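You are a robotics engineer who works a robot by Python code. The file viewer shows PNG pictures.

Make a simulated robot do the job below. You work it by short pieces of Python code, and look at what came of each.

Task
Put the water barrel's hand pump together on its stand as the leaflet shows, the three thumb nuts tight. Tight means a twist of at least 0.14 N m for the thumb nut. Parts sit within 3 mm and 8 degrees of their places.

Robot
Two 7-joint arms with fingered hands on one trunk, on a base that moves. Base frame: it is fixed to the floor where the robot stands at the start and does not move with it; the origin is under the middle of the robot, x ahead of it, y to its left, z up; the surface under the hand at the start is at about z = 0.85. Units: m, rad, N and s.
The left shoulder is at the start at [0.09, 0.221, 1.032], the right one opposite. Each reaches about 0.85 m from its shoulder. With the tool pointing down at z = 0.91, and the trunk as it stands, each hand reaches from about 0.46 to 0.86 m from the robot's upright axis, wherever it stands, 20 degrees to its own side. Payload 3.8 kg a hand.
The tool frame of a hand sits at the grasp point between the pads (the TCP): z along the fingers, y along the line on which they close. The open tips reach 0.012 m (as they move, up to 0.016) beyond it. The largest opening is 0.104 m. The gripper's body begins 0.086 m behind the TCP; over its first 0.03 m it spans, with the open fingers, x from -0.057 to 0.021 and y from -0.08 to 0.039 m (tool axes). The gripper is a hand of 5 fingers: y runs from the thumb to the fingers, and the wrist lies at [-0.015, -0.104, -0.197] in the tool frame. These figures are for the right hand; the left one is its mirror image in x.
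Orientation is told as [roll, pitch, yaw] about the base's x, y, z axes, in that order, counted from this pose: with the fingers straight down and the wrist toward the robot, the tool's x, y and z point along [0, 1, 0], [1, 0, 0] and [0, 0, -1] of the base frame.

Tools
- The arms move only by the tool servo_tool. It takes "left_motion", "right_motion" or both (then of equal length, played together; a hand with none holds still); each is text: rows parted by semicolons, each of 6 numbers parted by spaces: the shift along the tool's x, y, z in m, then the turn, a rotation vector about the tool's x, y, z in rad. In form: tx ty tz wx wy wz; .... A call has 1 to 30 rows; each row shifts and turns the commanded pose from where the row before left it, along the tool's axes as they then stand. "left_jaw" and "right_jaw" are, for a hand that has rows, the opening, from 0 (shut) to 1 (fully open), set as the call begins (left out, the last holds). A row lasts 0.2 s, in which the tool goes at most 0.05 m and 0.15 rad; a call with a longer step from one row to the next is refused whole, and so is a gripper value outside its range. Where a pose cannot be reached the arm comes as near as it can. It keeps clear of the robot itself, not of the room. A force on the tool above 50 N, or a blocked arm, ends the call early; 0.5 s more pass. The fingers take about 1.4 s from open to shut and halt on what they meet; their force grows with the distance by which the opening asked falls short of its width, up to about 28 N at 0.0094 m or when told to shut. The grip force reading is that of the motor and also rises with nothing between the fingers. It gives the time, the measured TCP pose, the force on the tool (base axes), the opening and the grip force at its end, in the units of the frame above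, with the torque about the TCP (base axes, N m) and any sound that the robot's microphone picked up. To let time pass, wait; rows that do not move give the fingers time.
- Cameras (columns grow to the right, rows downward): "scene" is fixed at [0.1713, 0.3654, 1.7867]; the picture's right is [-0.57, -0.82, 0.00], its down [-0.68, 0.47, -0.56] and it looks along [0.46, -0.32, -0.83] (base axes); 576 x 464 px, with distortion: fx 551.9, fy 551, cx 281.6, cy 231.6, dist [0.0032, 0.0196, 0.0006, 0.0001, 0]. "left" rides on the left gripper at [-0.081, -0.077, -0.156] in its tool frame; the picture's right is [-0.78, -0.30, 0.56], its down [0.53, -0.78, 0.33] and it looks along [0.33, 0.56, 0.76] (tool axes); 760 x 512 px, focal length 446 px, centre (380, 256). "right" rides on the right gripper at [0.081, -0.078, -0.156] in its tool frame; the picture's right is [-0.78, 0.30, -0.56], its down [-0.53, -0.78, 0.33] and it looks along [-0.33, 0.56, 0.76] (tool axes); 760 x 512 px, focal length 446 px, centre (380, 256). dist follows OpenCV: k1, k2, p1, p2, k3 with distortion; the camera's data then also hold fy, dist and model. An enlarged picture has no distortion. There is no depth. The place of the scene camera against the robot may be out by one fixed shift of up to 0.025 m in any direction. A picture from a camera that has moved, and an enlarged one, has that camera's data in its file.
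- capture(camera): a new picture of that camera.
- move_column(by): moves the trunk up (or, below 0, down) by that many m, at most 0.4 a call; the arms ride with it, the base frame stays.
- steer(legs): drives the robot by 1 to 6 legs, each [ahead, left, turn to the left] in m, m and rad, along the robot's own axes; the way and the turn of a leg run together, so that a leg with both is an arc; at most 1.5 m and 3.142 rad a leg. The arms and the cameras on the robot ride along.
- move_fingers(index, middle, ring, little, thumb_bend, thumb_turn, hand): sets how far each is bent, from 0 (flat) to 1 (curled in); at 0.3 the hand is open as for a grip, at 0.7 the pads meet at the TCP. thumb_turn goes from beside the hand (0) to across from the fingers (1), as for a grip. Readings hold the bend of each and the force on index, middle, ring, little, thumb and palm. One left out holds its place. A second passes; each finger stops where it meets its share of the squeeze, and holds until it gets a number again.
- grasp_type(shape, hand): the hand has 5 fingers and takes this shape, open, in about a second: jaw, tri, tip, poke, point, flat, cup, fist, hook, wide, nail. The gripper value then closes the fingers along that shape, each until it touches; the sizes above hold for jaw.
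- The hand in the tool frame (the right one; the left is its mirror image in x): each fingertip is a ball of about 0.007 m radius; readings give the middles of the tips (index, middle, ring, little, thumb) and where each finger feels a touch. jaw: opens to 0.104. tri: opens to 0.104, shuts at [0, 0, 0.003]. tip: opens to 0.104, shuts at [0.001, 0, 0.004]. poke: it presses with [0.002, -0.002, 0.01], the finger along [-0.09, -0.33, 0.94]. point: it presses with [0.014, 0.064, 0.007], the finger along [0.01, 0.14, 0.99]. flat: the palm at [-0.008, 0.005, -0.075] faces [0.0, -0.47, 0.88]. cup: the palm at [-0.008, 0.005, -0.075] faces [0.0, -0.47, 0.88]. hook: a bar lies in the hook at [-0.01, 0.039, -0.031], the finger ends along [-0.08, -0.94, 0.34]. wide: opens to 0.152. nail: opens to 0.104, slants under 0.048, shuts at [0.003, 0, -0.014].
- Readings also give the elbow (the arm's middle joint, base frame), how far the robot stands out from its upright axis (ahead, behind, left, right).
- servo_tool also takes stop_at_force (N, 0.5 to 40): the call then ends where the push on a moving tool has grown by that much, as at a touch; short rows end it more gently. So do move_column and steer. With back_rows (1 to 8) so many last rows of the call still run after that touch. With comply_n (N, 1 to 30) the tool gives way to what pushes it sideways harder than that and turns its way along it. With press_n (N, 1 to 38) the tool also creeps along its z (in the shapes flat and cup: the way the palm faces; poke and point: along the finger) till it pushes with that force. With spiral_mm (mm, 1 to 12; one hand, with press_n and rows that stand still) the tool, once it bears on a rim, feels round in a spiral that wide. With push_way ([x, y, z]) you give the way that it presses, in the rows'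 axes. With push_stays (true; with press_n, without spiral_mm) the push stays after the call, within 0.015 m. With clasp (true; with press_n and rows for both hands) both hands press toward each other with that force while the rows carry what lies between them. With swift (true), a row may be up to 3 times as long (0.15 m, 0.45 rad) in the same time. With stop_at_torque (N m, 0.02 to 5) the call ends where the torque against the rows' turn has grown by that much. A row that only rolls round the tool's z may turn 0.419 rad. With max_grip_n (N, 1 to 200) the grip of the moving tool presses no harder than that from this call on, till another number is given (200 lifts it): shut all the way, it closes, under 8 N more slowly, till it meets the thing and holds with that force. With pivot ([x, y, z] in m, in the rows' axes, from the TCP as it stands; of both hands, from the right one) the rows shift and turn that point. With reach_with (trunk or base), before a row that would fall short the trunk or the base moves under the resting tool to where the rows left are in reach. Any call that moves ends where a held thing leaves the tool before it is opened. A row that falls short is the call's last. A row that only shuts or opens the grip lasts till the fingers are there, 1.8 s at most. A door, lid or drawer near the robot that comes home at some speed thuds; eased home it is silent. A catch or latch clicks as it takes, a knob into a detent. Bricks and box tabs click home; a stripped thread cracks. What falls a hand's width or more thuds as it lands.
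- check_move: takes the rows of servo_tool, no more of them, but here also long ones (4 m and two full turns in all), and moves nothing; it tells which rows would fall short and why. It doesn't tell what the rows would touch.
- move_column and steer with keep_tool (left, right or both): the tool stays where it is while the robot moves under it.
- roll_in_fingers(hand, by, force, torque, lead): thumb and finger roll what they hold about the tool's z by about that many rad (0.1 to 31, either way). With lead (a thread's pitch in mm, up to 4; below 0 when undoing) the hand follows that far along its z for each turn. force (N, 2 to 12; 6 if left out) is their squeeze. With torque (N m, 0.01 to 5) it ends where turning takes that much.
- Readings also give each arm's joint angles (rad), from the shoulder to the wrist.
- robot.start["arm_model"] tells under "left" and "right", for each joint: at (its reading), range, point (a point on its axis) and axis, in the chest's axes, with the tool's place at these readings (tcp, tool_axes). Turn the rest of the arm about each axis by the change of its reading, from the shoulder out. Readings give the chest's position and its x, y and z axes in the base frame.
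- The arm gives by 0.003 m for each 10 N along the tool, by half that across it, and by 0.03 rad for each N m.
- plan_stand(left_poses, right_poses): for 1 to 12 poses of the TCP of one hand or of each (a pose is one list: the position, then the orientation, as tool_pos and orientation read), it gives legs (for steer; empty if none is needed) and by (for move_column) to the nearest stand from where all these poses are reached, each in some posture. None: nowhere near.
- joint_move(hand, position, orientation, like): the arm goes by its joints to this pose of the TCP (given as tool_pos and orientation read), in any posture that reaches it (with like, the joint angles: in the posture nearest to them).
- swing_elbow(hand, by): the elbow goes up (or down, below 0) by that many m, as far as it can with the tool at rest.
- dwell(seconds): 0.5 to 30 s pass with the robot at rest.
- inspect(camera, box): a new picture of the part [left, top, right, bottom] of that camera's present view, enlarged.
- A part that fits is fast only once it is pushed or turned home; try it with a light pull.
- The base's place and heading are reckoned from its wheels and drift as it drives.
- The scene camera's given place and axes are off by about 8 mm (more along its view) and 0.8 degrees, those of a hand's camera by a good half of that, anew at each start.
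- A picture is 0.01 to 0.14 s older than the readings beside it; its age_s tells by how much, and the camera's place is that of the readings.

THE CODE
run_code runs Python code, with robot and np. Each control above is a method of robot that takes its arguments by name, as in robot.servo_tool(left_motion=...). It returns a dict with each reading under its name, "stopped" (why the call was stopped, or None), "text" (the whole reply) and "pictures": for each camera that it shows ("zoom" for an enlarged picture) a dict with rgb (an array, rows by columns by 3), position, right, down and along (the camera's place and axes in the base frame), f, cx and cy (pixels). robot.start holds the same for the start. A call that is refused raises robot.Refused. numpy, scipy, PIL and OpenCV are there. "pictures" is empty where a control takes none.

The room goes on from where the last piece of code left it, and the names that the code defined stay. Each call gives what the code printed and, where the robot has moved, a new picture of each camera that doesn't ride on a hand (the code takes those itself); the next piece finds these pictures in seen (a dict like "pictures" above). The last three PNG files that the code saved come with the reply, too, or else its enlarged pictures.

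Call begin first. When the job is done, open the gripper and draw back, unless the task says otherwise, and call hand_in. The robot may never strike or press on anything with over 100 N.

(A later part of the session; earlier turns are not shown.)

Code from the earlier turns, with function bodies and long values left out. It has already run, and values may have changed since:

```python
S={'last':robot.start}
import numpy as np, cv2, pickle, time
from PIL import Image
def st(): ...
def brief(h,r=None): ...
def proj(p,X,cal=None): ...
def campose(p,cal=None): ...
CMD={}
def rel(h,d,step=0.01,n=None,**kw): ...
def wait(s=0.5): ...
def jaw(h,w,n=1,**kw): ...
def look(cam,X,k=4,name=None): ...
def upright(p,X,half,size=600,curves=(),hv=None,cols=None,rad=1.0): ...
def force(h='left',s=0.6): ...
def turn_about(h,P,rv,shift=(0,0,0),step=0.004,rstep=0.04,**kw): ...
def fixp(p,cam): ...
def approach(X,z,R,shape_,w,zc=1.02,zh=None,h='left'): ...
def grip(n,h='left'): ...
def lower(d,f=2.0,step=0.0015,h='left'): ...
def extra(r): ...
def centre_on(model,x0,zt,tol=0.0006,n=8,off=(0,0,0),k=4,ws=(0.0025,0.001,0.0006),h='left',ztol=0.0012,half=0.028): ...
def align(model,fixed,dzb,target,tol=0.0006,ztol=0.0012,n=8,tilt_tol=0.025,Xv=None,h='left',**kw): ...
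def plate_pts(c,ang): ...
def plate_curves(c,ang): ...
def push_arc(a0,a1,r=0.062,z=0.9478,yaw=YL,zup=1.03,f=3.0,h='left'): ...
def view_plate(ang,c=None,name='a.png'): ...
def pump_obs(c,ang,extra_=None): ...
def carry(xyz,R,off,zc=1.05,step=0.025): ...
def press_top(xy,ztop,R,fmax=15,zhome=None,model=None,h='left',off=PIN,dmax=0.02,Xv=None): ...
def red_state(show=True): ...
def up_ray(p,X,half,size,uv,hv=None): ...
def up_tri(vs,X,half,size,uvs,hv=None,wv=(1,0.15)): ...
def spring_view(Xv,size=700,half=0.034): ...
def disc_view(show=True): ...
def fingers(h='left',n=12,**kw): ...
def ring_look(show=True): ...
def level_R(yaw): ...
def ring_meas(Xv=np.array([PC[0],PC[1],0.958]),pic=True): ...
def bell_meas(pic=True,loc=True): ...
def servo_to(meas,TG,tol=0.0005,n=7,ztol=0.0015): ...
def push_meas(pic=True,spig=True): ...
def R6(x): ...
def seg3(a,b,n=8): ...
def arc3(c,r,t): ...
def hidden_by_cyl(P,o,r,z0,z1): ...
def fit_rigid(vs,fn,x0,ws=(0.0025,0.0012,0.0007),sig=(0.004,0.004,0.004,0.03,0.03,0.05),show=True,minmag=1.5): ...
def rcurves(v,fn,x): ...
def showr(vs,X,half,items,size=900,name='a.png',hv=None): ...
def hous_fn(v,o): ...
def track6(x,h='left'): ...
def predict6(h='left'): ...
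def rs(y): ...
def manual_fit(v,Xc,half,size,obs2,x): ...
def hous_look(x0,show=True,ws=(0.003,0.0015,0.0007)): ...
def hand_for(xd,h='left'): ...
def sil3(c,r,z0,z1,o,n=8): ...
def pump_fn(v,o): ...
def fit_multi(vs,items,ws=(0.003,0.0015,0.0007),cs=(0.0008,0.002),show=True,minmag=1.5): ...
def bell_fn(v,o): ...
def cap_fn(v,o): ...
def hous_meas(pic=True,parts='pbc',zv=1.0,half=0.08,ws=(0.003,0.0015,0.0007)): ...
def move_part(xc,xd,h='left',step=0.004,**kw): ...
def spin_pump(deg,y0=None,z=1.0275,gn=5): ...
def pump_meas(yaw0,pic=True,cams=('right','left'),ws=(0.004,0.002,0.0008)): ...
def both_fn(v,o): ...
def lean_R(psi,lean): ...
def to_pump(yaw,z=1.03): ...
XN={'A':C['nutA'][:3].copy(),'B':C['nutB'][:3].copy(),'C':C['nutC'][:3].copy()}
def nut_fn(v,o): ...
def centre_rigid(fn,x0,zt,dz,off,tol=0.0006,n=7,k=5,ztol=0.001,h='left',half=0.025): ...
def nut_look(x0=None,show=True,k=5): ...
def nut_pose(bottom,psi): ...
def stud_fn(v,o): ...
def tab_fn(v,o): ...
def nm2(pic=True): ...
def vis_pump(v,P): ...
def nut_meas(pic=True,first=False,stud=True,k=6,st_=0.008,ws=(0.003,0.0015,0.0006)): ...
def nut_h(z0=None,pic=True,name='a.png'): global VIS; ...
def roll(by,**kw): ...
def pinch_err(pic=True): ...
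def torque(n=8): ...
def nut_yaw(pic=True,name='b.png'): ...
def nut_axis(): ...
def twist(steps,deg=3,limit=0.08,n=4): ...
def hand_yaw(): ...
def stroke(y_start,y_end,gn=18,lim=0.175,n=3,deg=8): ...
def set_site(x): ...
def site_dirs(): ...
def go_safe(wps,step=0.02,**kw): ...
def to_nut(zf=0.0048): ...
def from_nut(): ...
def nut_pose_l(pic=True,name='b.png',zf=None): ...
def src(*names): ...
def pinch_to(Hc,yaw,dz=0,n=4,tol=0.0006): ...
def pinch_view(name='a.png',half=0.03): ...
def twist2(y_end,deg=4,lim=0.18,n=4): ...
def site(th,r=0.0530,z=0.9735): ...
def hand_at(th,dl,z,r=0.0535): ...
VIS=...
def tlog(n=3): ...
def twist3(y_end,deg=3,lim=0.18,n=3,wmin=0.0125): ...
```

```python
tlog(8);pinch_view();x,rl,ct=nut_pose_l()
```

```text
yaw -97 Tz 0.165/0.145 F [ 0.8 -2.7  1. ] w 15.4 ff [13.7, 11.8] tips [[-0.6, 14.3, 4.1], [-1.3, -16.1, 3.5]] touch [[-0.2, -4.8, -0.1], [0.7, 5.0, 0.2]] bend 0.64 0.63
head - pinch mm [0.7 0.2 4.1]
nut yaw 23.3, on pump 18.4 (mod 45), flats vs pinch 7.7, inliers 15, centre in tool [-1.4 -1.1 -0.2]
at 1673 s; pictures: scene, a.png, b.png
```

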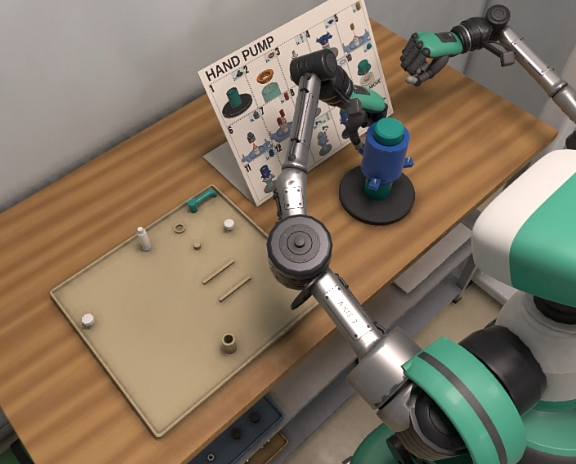

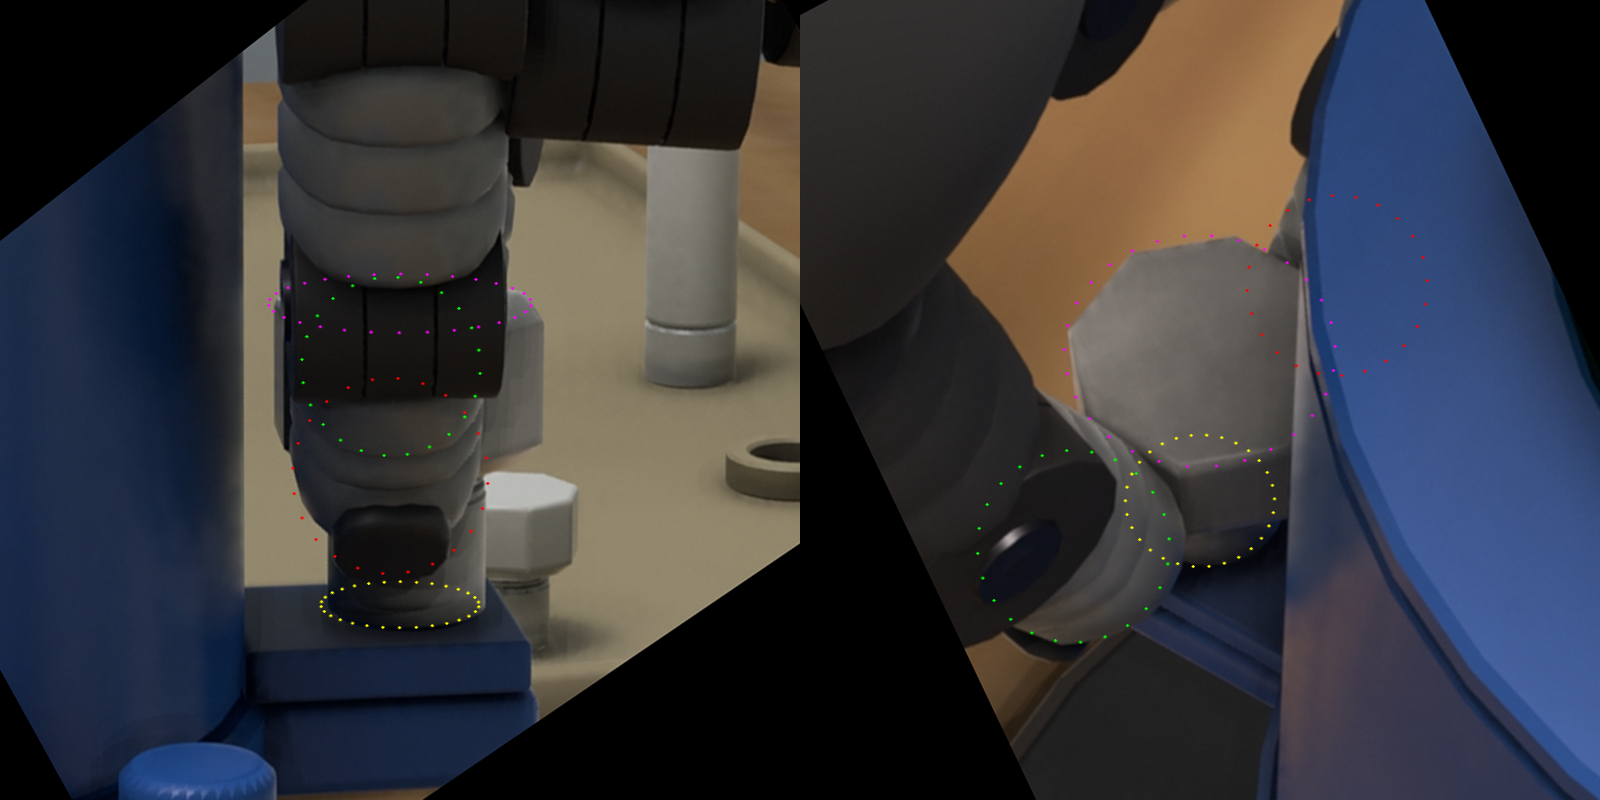

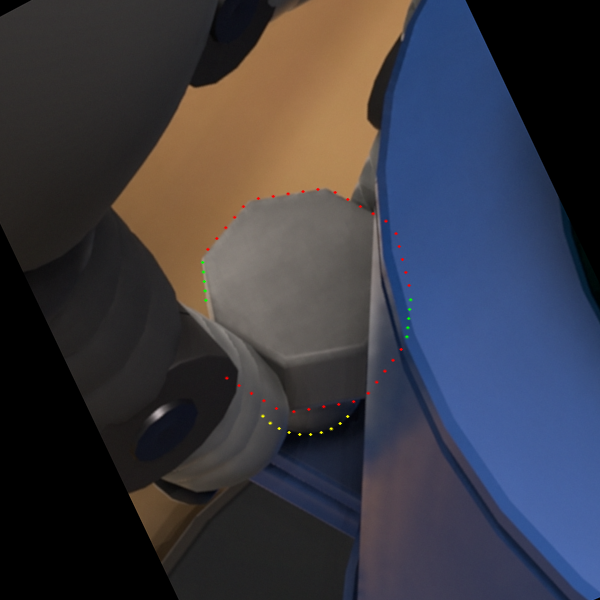

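```python
twist3(-103,deg=2,lim=0.185,n=4);tlog(6);x,rl,ct=nut_pose_l();pinch_view()
```

```text
yaw -99 Tz 0.140/0.152 F [-1.2 -3.   0.4] w 15.4 ff [12.4, 11.3] tips [[-0.6, 14.3, 4.1], [0.1, -15.9, 2.7]] touch [[-0.5, -3.8, 0.3], [-0.1, 4.8, 0.3]] bend 0.64 0.63
yaw -101 Tz 0.023/0.054 F [-2.3 -1.2  0. ] w 11.8 ff [4.1, 1.9] tips [[-0.9, 10.7, 4.1], [0.2, -14.0, 1.4]] touch [[0.2, -2.0, -0.4], [0.3, 2.0, 1.0]] bend 0.67 0.64
yaw -101 Tz 0.005/0.022 F [-1.8 -0.6  0.8] w 11.0 ff [4.3, 2.3] tips [[-1.0, 9.3, 4.6], [-1.2, -13.2, 1.4]] touch [[-0.3, 0.4, -0.3], [0.6, 2.4, 1.1]] bend 0.67 0.65
nut yaw 25.7, on pump 20.8 (mod 45), flats vs pinch 14.2, inliers 17, centre in tool [-0.3 -2.   1. ]
head - pinch mm [ 1.  -1.3  2. ]
at 1682 s; pictures: scene, b.png, a.png
```

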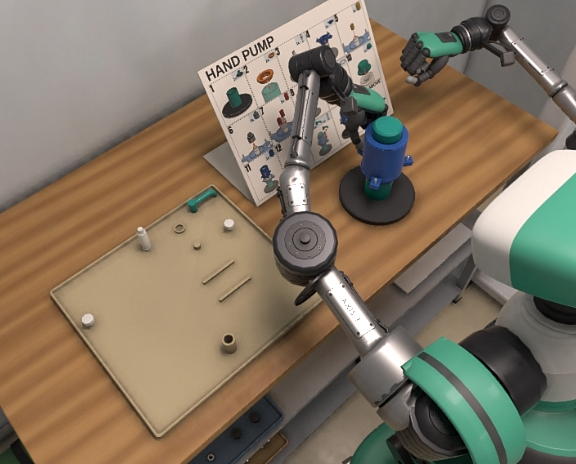

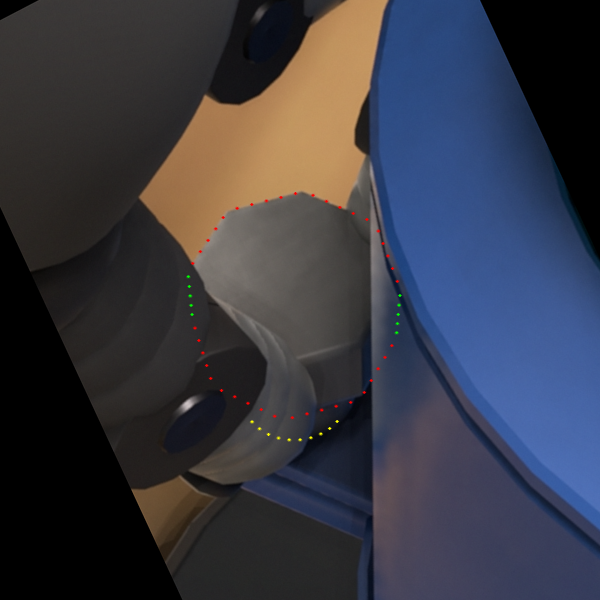

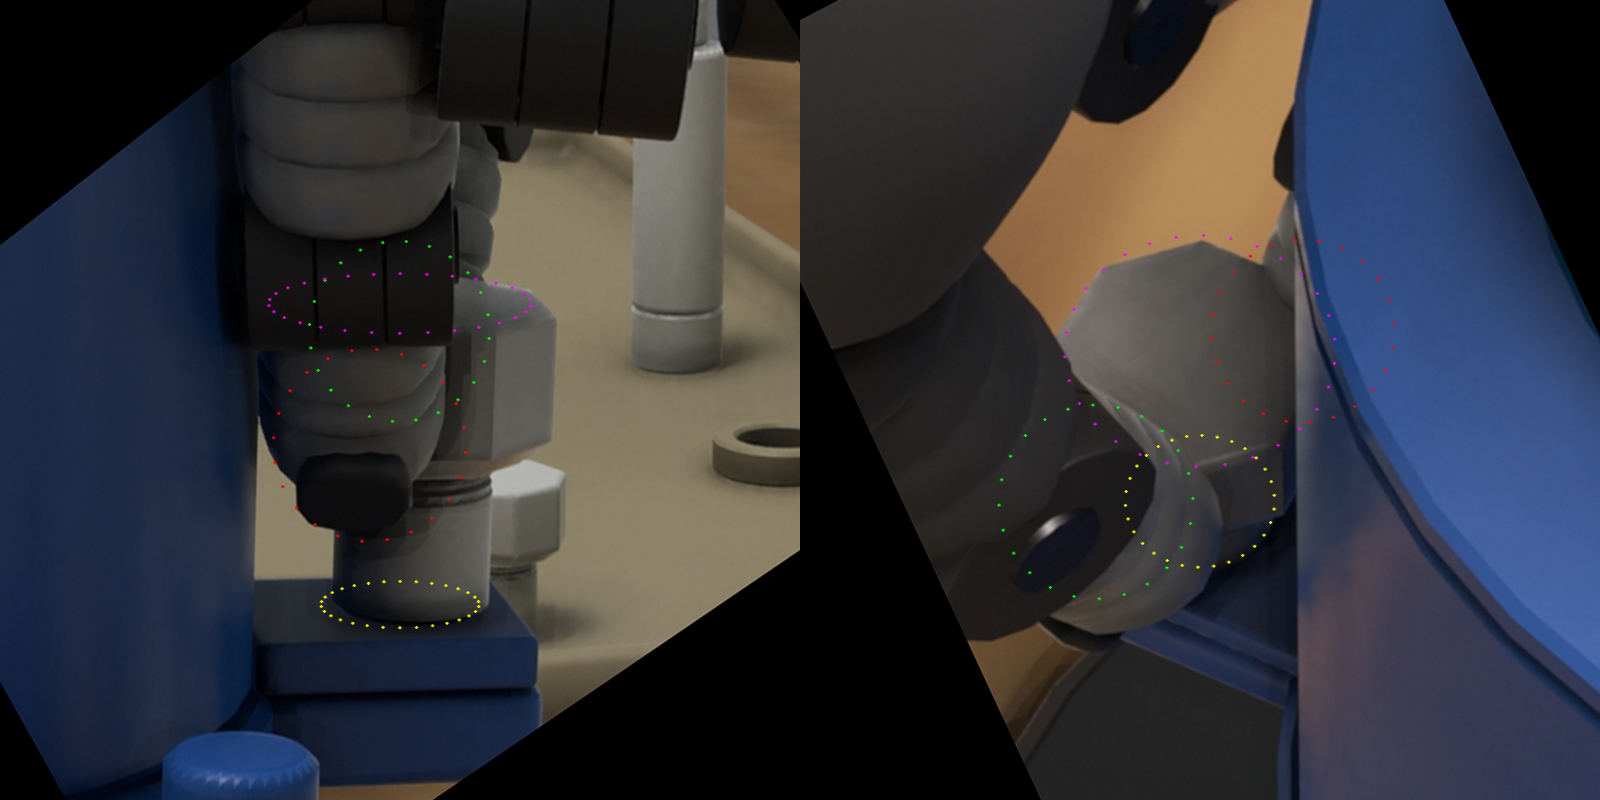

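```python
jaw('left',0.029,max_grip_n=12);wait(1.0);tlog(2)
turn_about('left',nut_axis(),[0,0,np.radians(3)],shift=(0.001,0,0),rstep=0.03);wait();tlog(2)
rel('left',[0.001,0,0.018],step=0.004);wait()
z=nut_h(0.0048);x,rl,ct=nut_pose_l();print(S['stud'],x)
```

```text
yaw -101 Tz -0.005/-0.003 F [ 0.2  0.1 -0. ] w 29.5 ff [0.0, 0.1] tips [[-0.5, 21.2, 4.8], [0.5, -21.3, 2.3]] touch [None, None] bend 0.58 0.58
yaw -98 Tz -0.010/0.007 F [ 0.1 -0.1 -0. ] w 29.5 ff [0.0, 0.0] tips [[-0.5, 21.2, 4.8], [0.5, -21.3, 2.3]] touch [None, None] bend 0.58 0.58
nut foot 5.65 mm over the plate, pump yaw 5.5
nut yaw 27.2, on pump 21.7 (mod 45), flats vs pinch 12.8, inliers 29, centre in tool [-0.3 -0.7 16.8]
[ 0.7097 -0.1807  0.95    0.      0.      0.    ] [ 0.7102 -0.1798  0.9556 -0.0001 -0.      0.4754]
at 1690 s; pictures: scene, a.png, b.png
```

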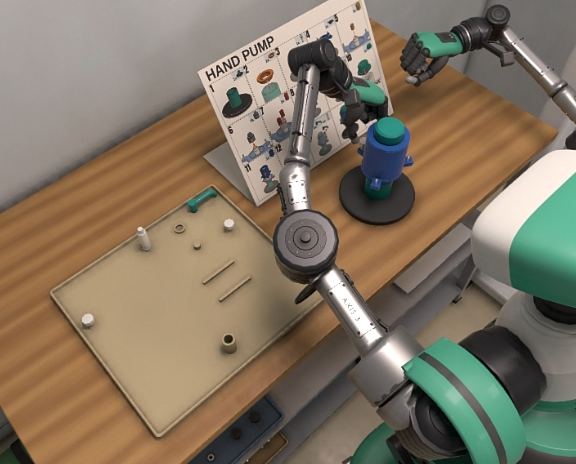

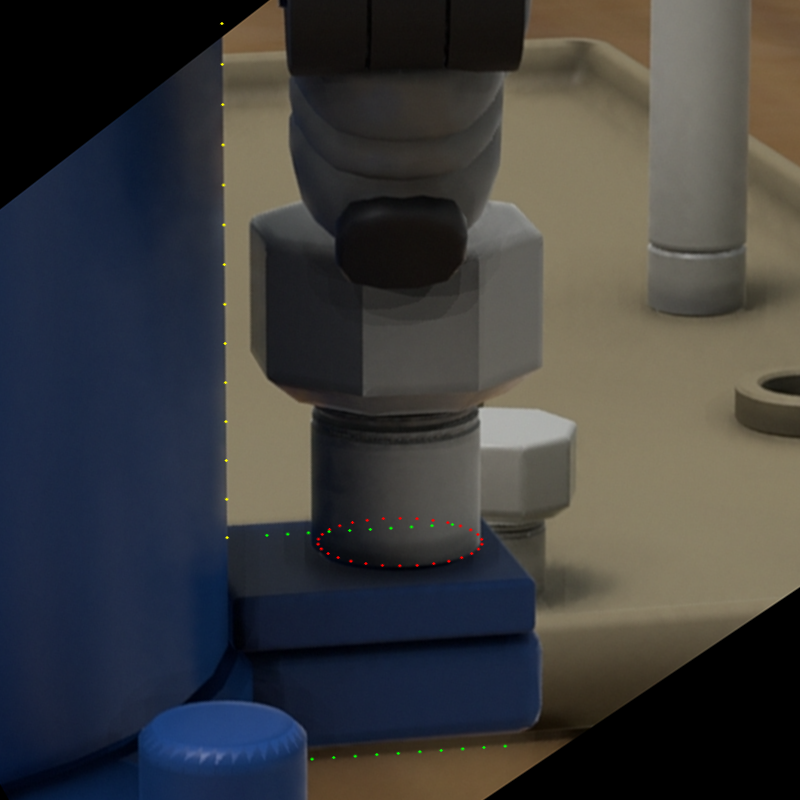

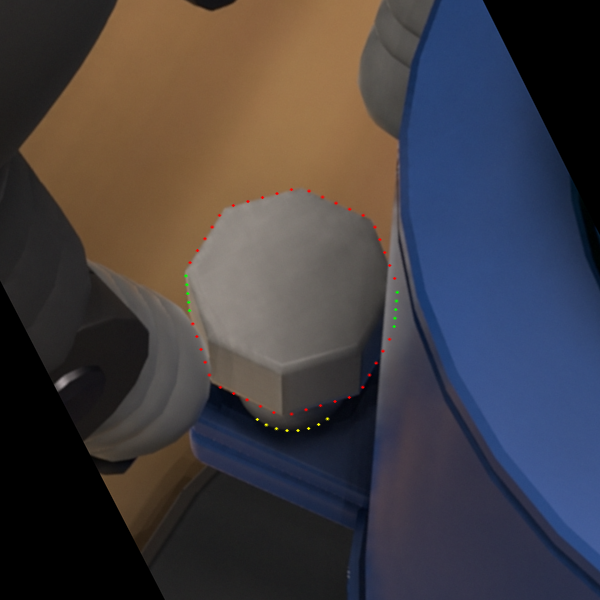

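```python
HC=np.r_[0.5*(x[:2]+S['stud'][:2]),0.9743]
pinch_to(HC,-85,0.012);pinch_to(HC,-85,0.0)
pinch_view()
for w_ in (0.016,0.013,0.010,0.007):
    jaw('left',w_,max_grip_n=30);wait(1.0);a,b,tp,r=tlog(2)
    if r['left_width']<0.013: break
pinch_view('b.png')
```

```text
pinch err (tool) mm [ 0.5 -1.1  2.9] yaw -85.0
pinch err (tool) mm [0.3 1.3 3.2] yaw -85.0
head - pinch mm [ 0.2 -1.7  0.4]
yaw -85 Tz 0.020/0.005 F [-0.2 -0.1 -0. ] w 17.1 ff [5.0, 5.0] tips [[-1.2, 15.1, 4.0], [0.3, -15.7, 3.1]] touch [[1.4, -5.3, -0.3], [-0.4, 5.0, 0.2]] bend 0.64 0.63
yaw -85 Tz 0.005/0.000 F [-0.6 -0.1  0.3] w 15.5 ff [7.2, 6.9] tips [[-1.2, 14.2, 4.2], [-0.8, -15.6, 3.0]] touch [[0.7, -6.1, -0.5], [1.1, 4.7, -0.6]] bend 0.64 0.63
yaw -85 Tz 0.070/0.027 F [-0.4 -0.6  0.4] w 14.6 ff [13.4, 13.0] tips [[-2.3, 13.3, 4.0], [-0.8, -15.6, 2.6]] touch [[0.8, -2.7, -0.1], [0.0, 5.2, 0.5]] bend 0.64 0.63
yaw -85 Tz 0.025/-0.015 F [-0.2  0.3  0. ] w 6.5 ff [0.0, 0.0] tips [[-4.0, -5.8, -1.2], [3.3, 4.5, -4.0]] touch [None, None] bend 0.75 0.76
head - pinch mm [-0.2 -1.5 -6.5]
at 1712 s; pictures: scene, a.png, b.png
```

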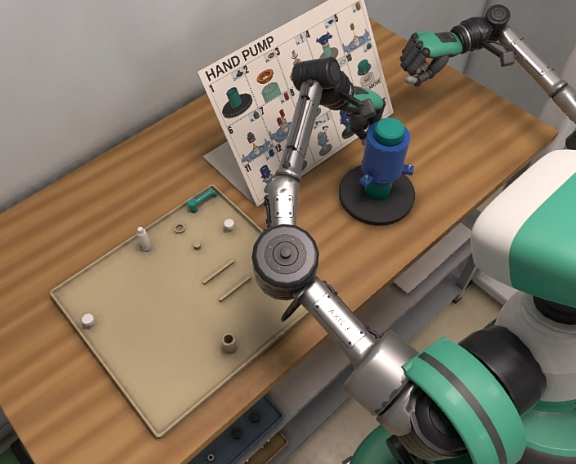

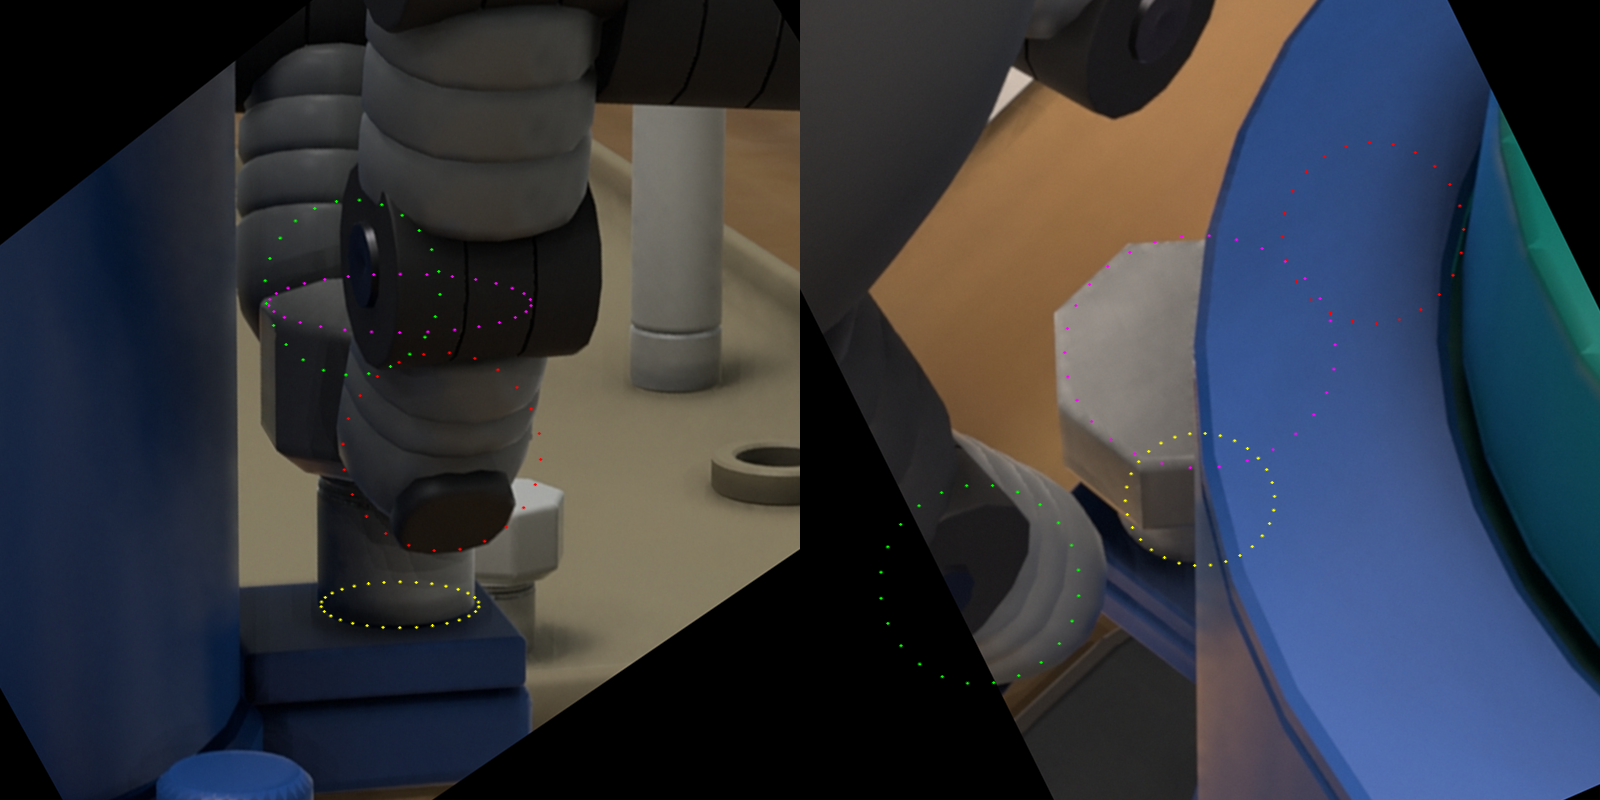

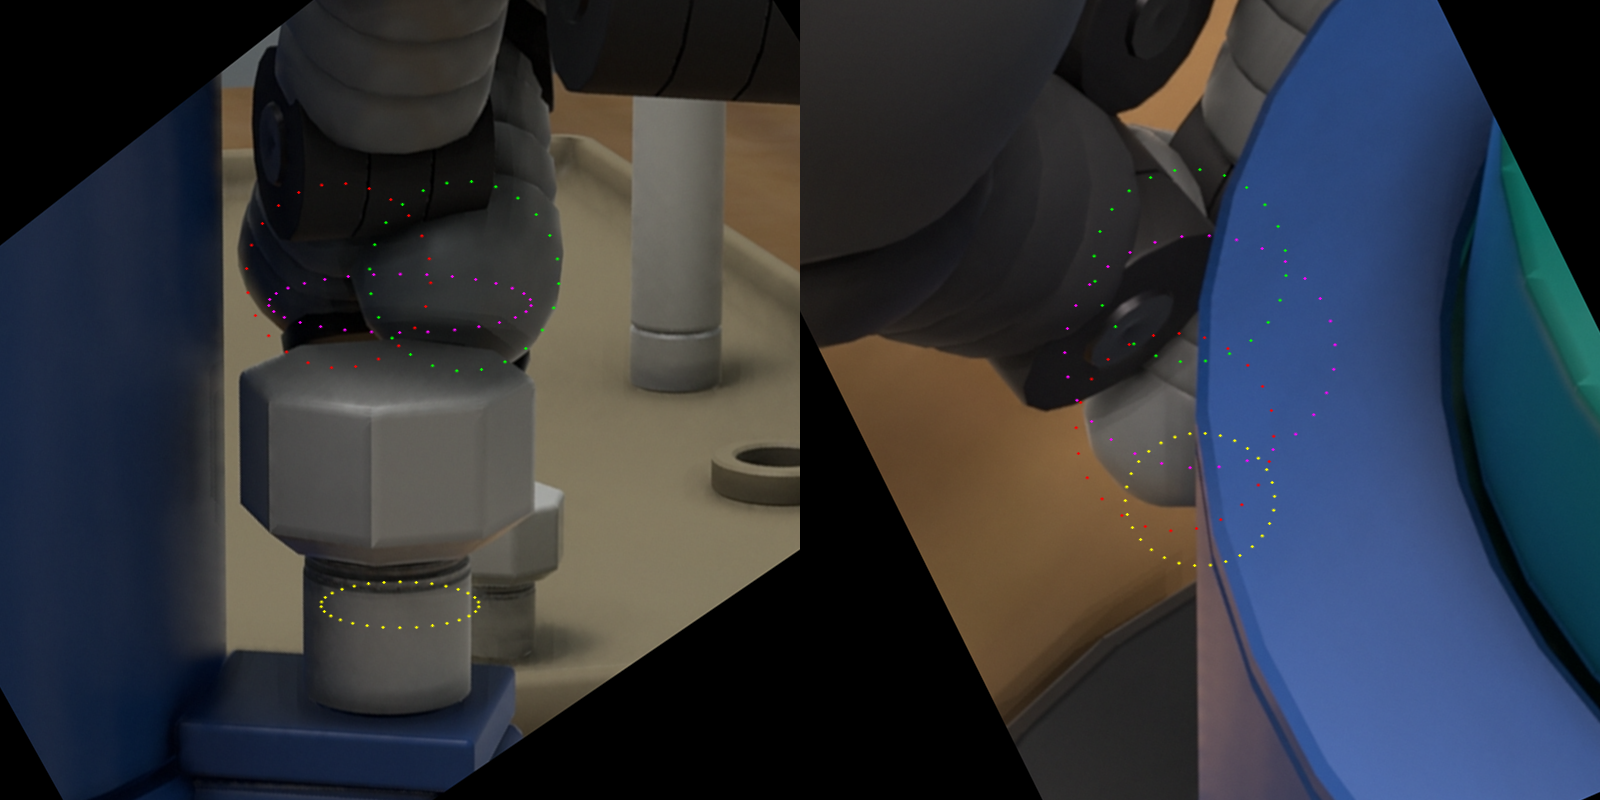

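```python
rel('left',[0.003,0,0.0],step=0.002);rel('left',[0.001,0,0.020],step=0.005,stop_at_force=3);wait()
jaw('left',0.031,max_grip_n=12);wait(1.0);print(brief('left'),force())
def pmeas(y,pic=True):
    global VIS
    V0=VIS;VIS=None
    try: x=pump_meas(y,pic=pic,ws=(0.006,0.003,0.0015,0.0008))
    finally: VIS=V0
    return x
XPU=pmeas(-20)
```

```text
left pos [ 0.7138 -0.1809  0.9979] rpy [-0.12   0.002 -1.486] F [-0.3, 0.2, -0.1] T [-0.02, -0.03, 0.03] w 0.0315 grip 0.1 ff [0.0, 0.0, 0.0, 0.1, 0.1, 0.0] stop=None [-0.28  0.03  0.07]
r 0 bot:0.34(22) sil:0.14(24) tab0:0.14(25) tab2:0.30(7) capb:0.17(8) stud0:0.42(7) stud2:0.08(8)
l 0 bot:0.17(28) sil:0.09(18) tab1:0.40(15) capb:0.17(15) hole:0.42(16) captop:0.48(15) stud1:0.40(8)
right dv [ 1.  -0.1 -0.5  1.6  2.2 -0.6]
left dv [-0.2  0.2 -0.1  2.2  0.8 -2.1]
pump [ 0.6577 -0.1843  0.9503  0.0035 -0.0002] yaw -15.37
at 1718 s; pictures: scene, a.png
```

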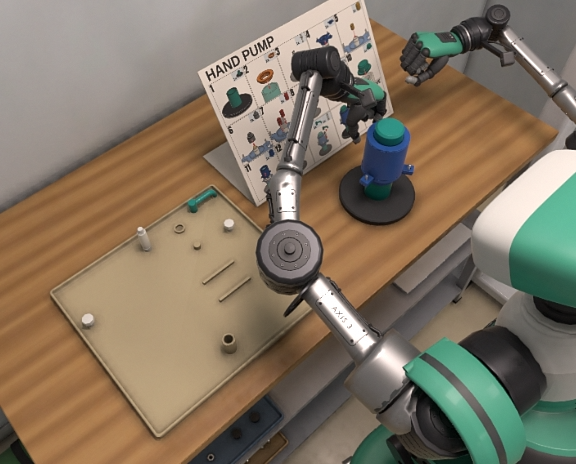

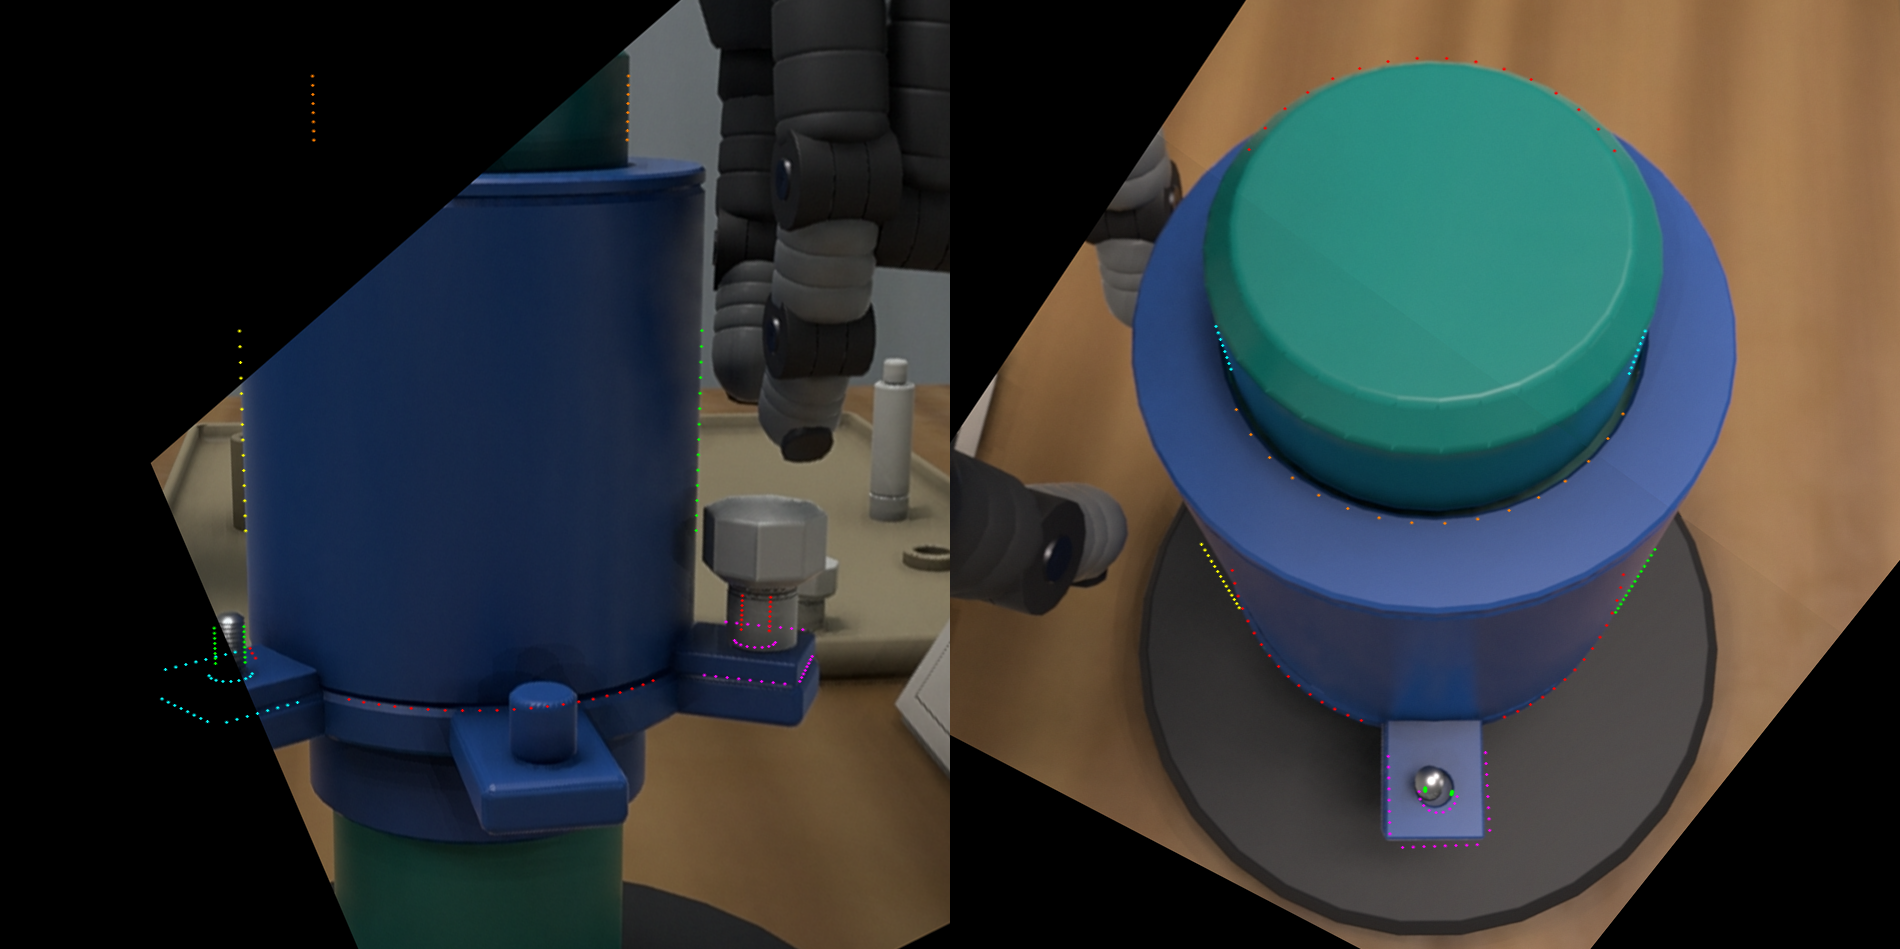

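```python
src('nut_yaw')
def nut_yaw_r(c=None,pic=True,name='b.png',k=6):
    """yaw of the nut's corners from its upright edges in the right camera"""
    if c is None: c=np.r_[S['stud'][:2],0.950+S['nz']]
    vr=look('right',c+[0,0,0.016],k);vr['dv']=S['dvr'].copy();o=campose(vr)[0];d=(o-c)[:2];d=np.r_[d/np.linalg.norm(d),0];u=np.array([-d[1],d[0],0])
    g=cv2.GaussianBlur(vr['rgb'].astype(np.float32),(0,0),0.9);us=np.arange(-0.014,0.014,0.00005);prof=[]
    for z in np.linspace(0.0150,0.0195,8):
        dep=np.sqrt(np.maximum(0.0100**2-us**2,0));P=c+us[:,None]*u+[0,0,z]+0*dep[:,None]*d
        P=P-[0,0,1.]*dep[:,None]*0.26
        uv=proj(vr,P).astype(np.float32);I=cv2.remap(g,uv[None,:,0],uv[None,:,1],cv2.INTER_CUBIC)[0];prof.append(np.linalg.norm(np.gradient(I,axis=0),axis=1))
    pr=np.sqrt(np.median(prof,0));D=np.linalg.norm((o-c)[:2]);best=(-1,0,0,0)
    for y in np.radians(np.arange(0,45,0.25)):
        a=y+np.arange(8)*np.pi/4
        for Rv in (0.0102,0.0104):
            V=Rv*np.c_[np.cos(a),np.sin(a),0*a];de=V@d;uu=(V@u)*D/(D-de);idx=np.argsort(-de)[:4]
            for s_ in np.arange(-0.002,0.002,0.00005):
                sc=np.interp(uu[idx]+s_,us,pr).sum()
                if sc>best[0]: best=(sc,y,s_,Rv)
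    _,y,s_,Rv=best;a=y+np.arange(8)*np.pi/4;V=c+s_*u+Rv*np.c_[np.cos(a),np.sin(a),0*a];idx=np.argsort(-(V-c)@d)[:4]
    if pic: Image.fromarray(upright(vr,c+[0,0,0.016],0.022,600,[V[i]+np.linspace(0.0145,0.0225,8)[:,None]*[0,0,1.] for i in idx])).save(name)
    print('nut yaw %.1f, on pump %.1f (mod 45), side offset %.1f mm'%(np.degrees(y),np.degrees(y-S['tab'][5])%45,s_*1000));return np.degrees(y)
XPU[:2]=[0.6576,-0.1850];set_site(XPU);S['nz']=0.0048
nut_yaw_r()
```

```text
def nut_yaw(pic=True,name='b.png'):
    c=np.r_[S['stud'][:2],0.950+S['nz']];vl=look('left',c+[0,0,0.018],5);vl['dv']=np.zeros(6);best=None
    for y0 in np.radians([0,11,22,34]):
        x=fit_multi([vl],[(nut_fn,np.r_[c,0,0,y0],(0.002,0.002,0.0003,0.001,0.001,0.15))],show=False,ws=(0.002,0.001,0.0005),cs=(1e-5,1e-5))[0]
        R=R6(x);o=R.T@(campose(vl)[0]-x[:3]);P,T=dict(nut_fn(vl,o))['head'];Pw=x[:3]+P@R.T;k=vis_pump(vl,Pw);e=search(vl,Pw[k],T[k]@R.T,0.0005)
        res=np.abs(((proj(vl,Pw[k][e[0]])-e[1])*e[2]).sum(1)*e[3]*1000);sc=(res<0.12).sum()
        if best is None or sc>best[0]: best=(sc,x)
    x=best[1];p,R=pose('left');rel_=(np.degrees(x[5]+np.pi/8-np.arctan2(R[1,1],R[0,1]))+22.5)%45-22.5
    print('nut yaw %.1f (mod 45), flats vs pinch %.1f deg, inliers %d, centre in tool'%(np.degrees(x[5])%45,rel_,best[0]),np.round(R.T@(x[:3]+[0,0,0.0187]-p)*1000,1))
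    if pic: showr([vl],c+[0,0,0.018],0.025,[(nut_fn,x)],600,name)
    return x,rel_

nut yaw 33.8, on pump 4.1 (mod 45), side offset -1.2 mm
at 1718 s; pictures: b.png
```

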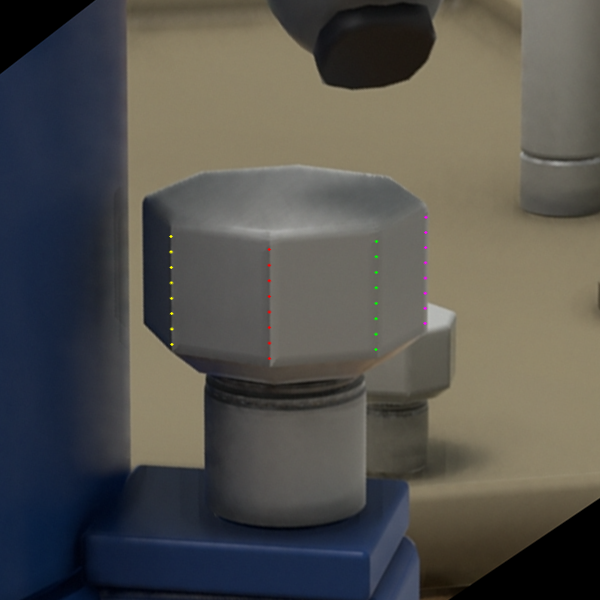

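```python
LOG={'nutB':[('after pop 3',4.1)]}
S['tab'][5]=np.radians(3)
print(from_nut());wait()
to_pump(0.15);print(brief('left'))
spin_pump(-52,0.15,z=1.030)
turn_about('left',CMD['left'][0].copy(),[0,0,np.radians(52)],rstep=0.08);wait()
spin_pump(-49,0.15,z=1.030)
rel('left',[0,0,0.055]);wait()
XPU=pmeas(4)
```

```text
True
left pos [ 0.661  -0.1882  1.0711] rpy [-0.004 -0.006  0.149] F [0.1, -0.7, -0.3] T [0.0, 0.02, 0.01] w 0.0974 grip 0.1 ff [0.0, 0.1, 0.0, 0.0, 0.0, 0.1] stop=None
centre err [ 1.2 -0.8  0. ] centre err [ 0.1 -0.3  0. ] [0.1, 3.7, 0.0, 0.1, 4.2, 0.1] [-0.6, -0.19, 0.02]
STOP stopped in row 6 (left hand): the force on the tool changed by as much as was asked; the commanded pose now lies on the row's line, as far along as the tool got
left pos [ 0.658  -0.1883  1.0305] rpy [ 0.003  0.004 -0.695] F [0.6, 0.3, 1.8] T [-0.03, -0.07, 0.0] w 0.0704 grip 5.0 ff [1.2, 0.9, 0.0, 0.0, 2.6, 0.0] stop=stopped in row 6 (left hand): the force on the tool changed by as much as was asked; the commanded pose now lies on the row's line, as far along as the tool got
after [0.26 0.3  0.93] [-0.01, 0.03, -0.02]
centre err [ 1.3 -5.   0. ] centre err [-0.5 -1.   0. ] [2.6, 2.0, 0.0, 0.0, 4.2, 0.0] [0.56, 0.38, 0.26]
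STOP stopped in row 5 (left hand): the force on the tool changed by as much as was asked; the commanded pose now lies on the row's line, as far along as the tool got
left pos [ 0.6584 -0.1895  1.0285] rpy [ 0.    -0.006 -0.505] F [0.8, -1.0, -0.2] T [-0.11, -0.22, 0.06] w 0.0673 grip 4.8 ff [1.9, 0.0, 0.1, 0.0, 0.0, 0.1] stop=stopped in row 5 (left hand): the force on the tool changed by as much as was asked; the commanded pose now lies on the row's line, as far along as the tool got
after [ 1.45 -0.64  0.69] [-0.03, 0.01, -0.08]
r 0 bot:0.14(22) sil:0.06(24) tab0:0.52(12) tab2:0.36(10) capb:0.09(8) stud0:0.52(7) stud2:0.04(10)
l 0 bot:0.07(21) sil:0.03(28) tab1:0.56(15) tab2:0.54(8) capb:0.28(16) hole:0.18(16) captop:0.40(13) stud2:0.39(13)
right dv [ 1.  -0.3 -0.2  0.5  0.3  1.3]
left dv [-0.8 -0.1 -0.3 -0.3  0.7 -0.1]
pump [ 0.6576 -0.1846  0.9501  0.0028 -0.0046] yaw 7.00
at 1770 s; pictures: scene, a.png
```

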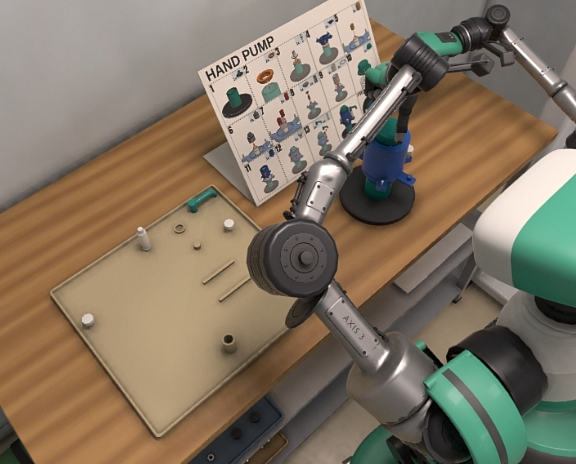

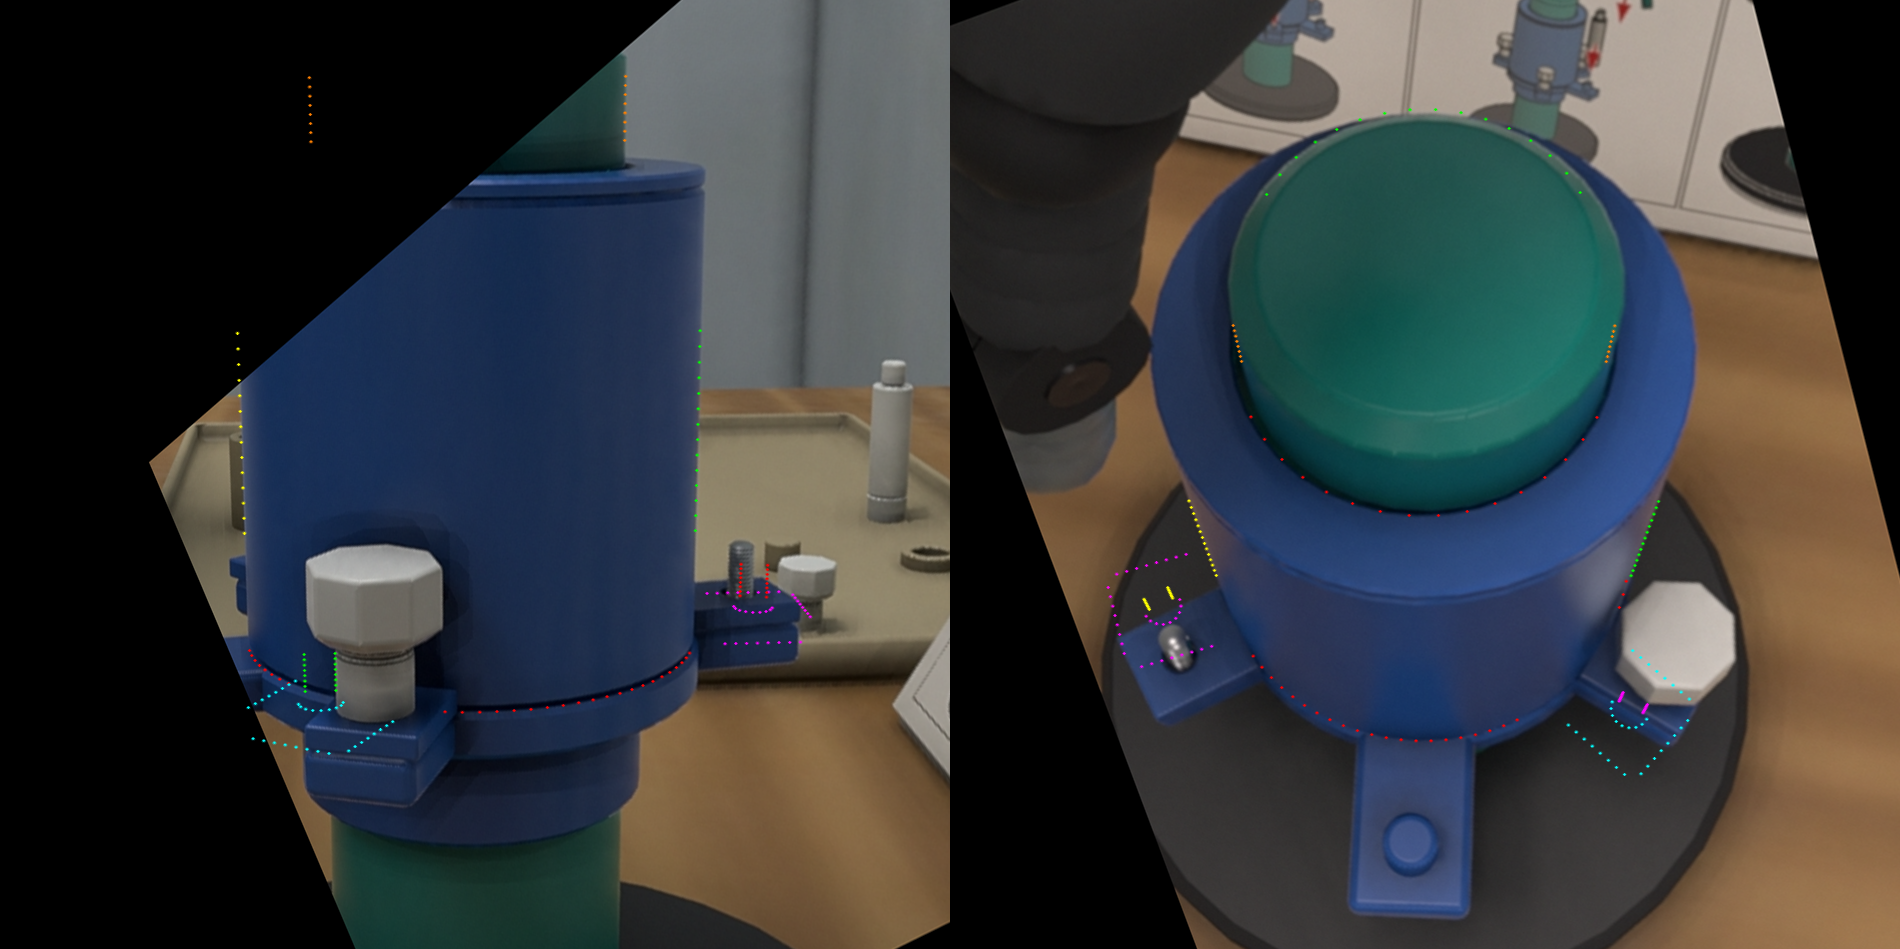

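```python
XPU=pmeas(19)
XPU[:2]=[0.6576,-0.1850];set_site(XPU)
print(XN)
print(force())
```

```text
r 0 bot:0.17(24) sil:0.09(24) tab0:0.28(29) tab2:0.34(26) capb:0.25(8) stud0:0.61(7) stud2:0.31(6)
l 0 bot:0.38(10) sil:0.06(28) tab1:0.08(22) tab2:0.42(10) capb:0.28(16) hole:0.11(16) captop:0.37(12) stud1:0.64(7) stud2:0.64(2)
right dv [ 1.  -0.1 -0.3  0.7  0.5  1.7]
left dv [-0.9 -0.  -0.6  0.5 -0.4 -0.1]
pump [ 0.6576 -0.1846  0.9501  0.0018 -0.0021] yaw 18.23
{'A': array([0.7555, 0.1179, 0.8802]), 'B': array([0.7111, 0.1117, 0.8802]), 'C': array([0.7194, 0.4349, 0.88  ])}
[ 0.04 -0.2  -0.26]
at 1770 s; pictures: scene, a.png
```

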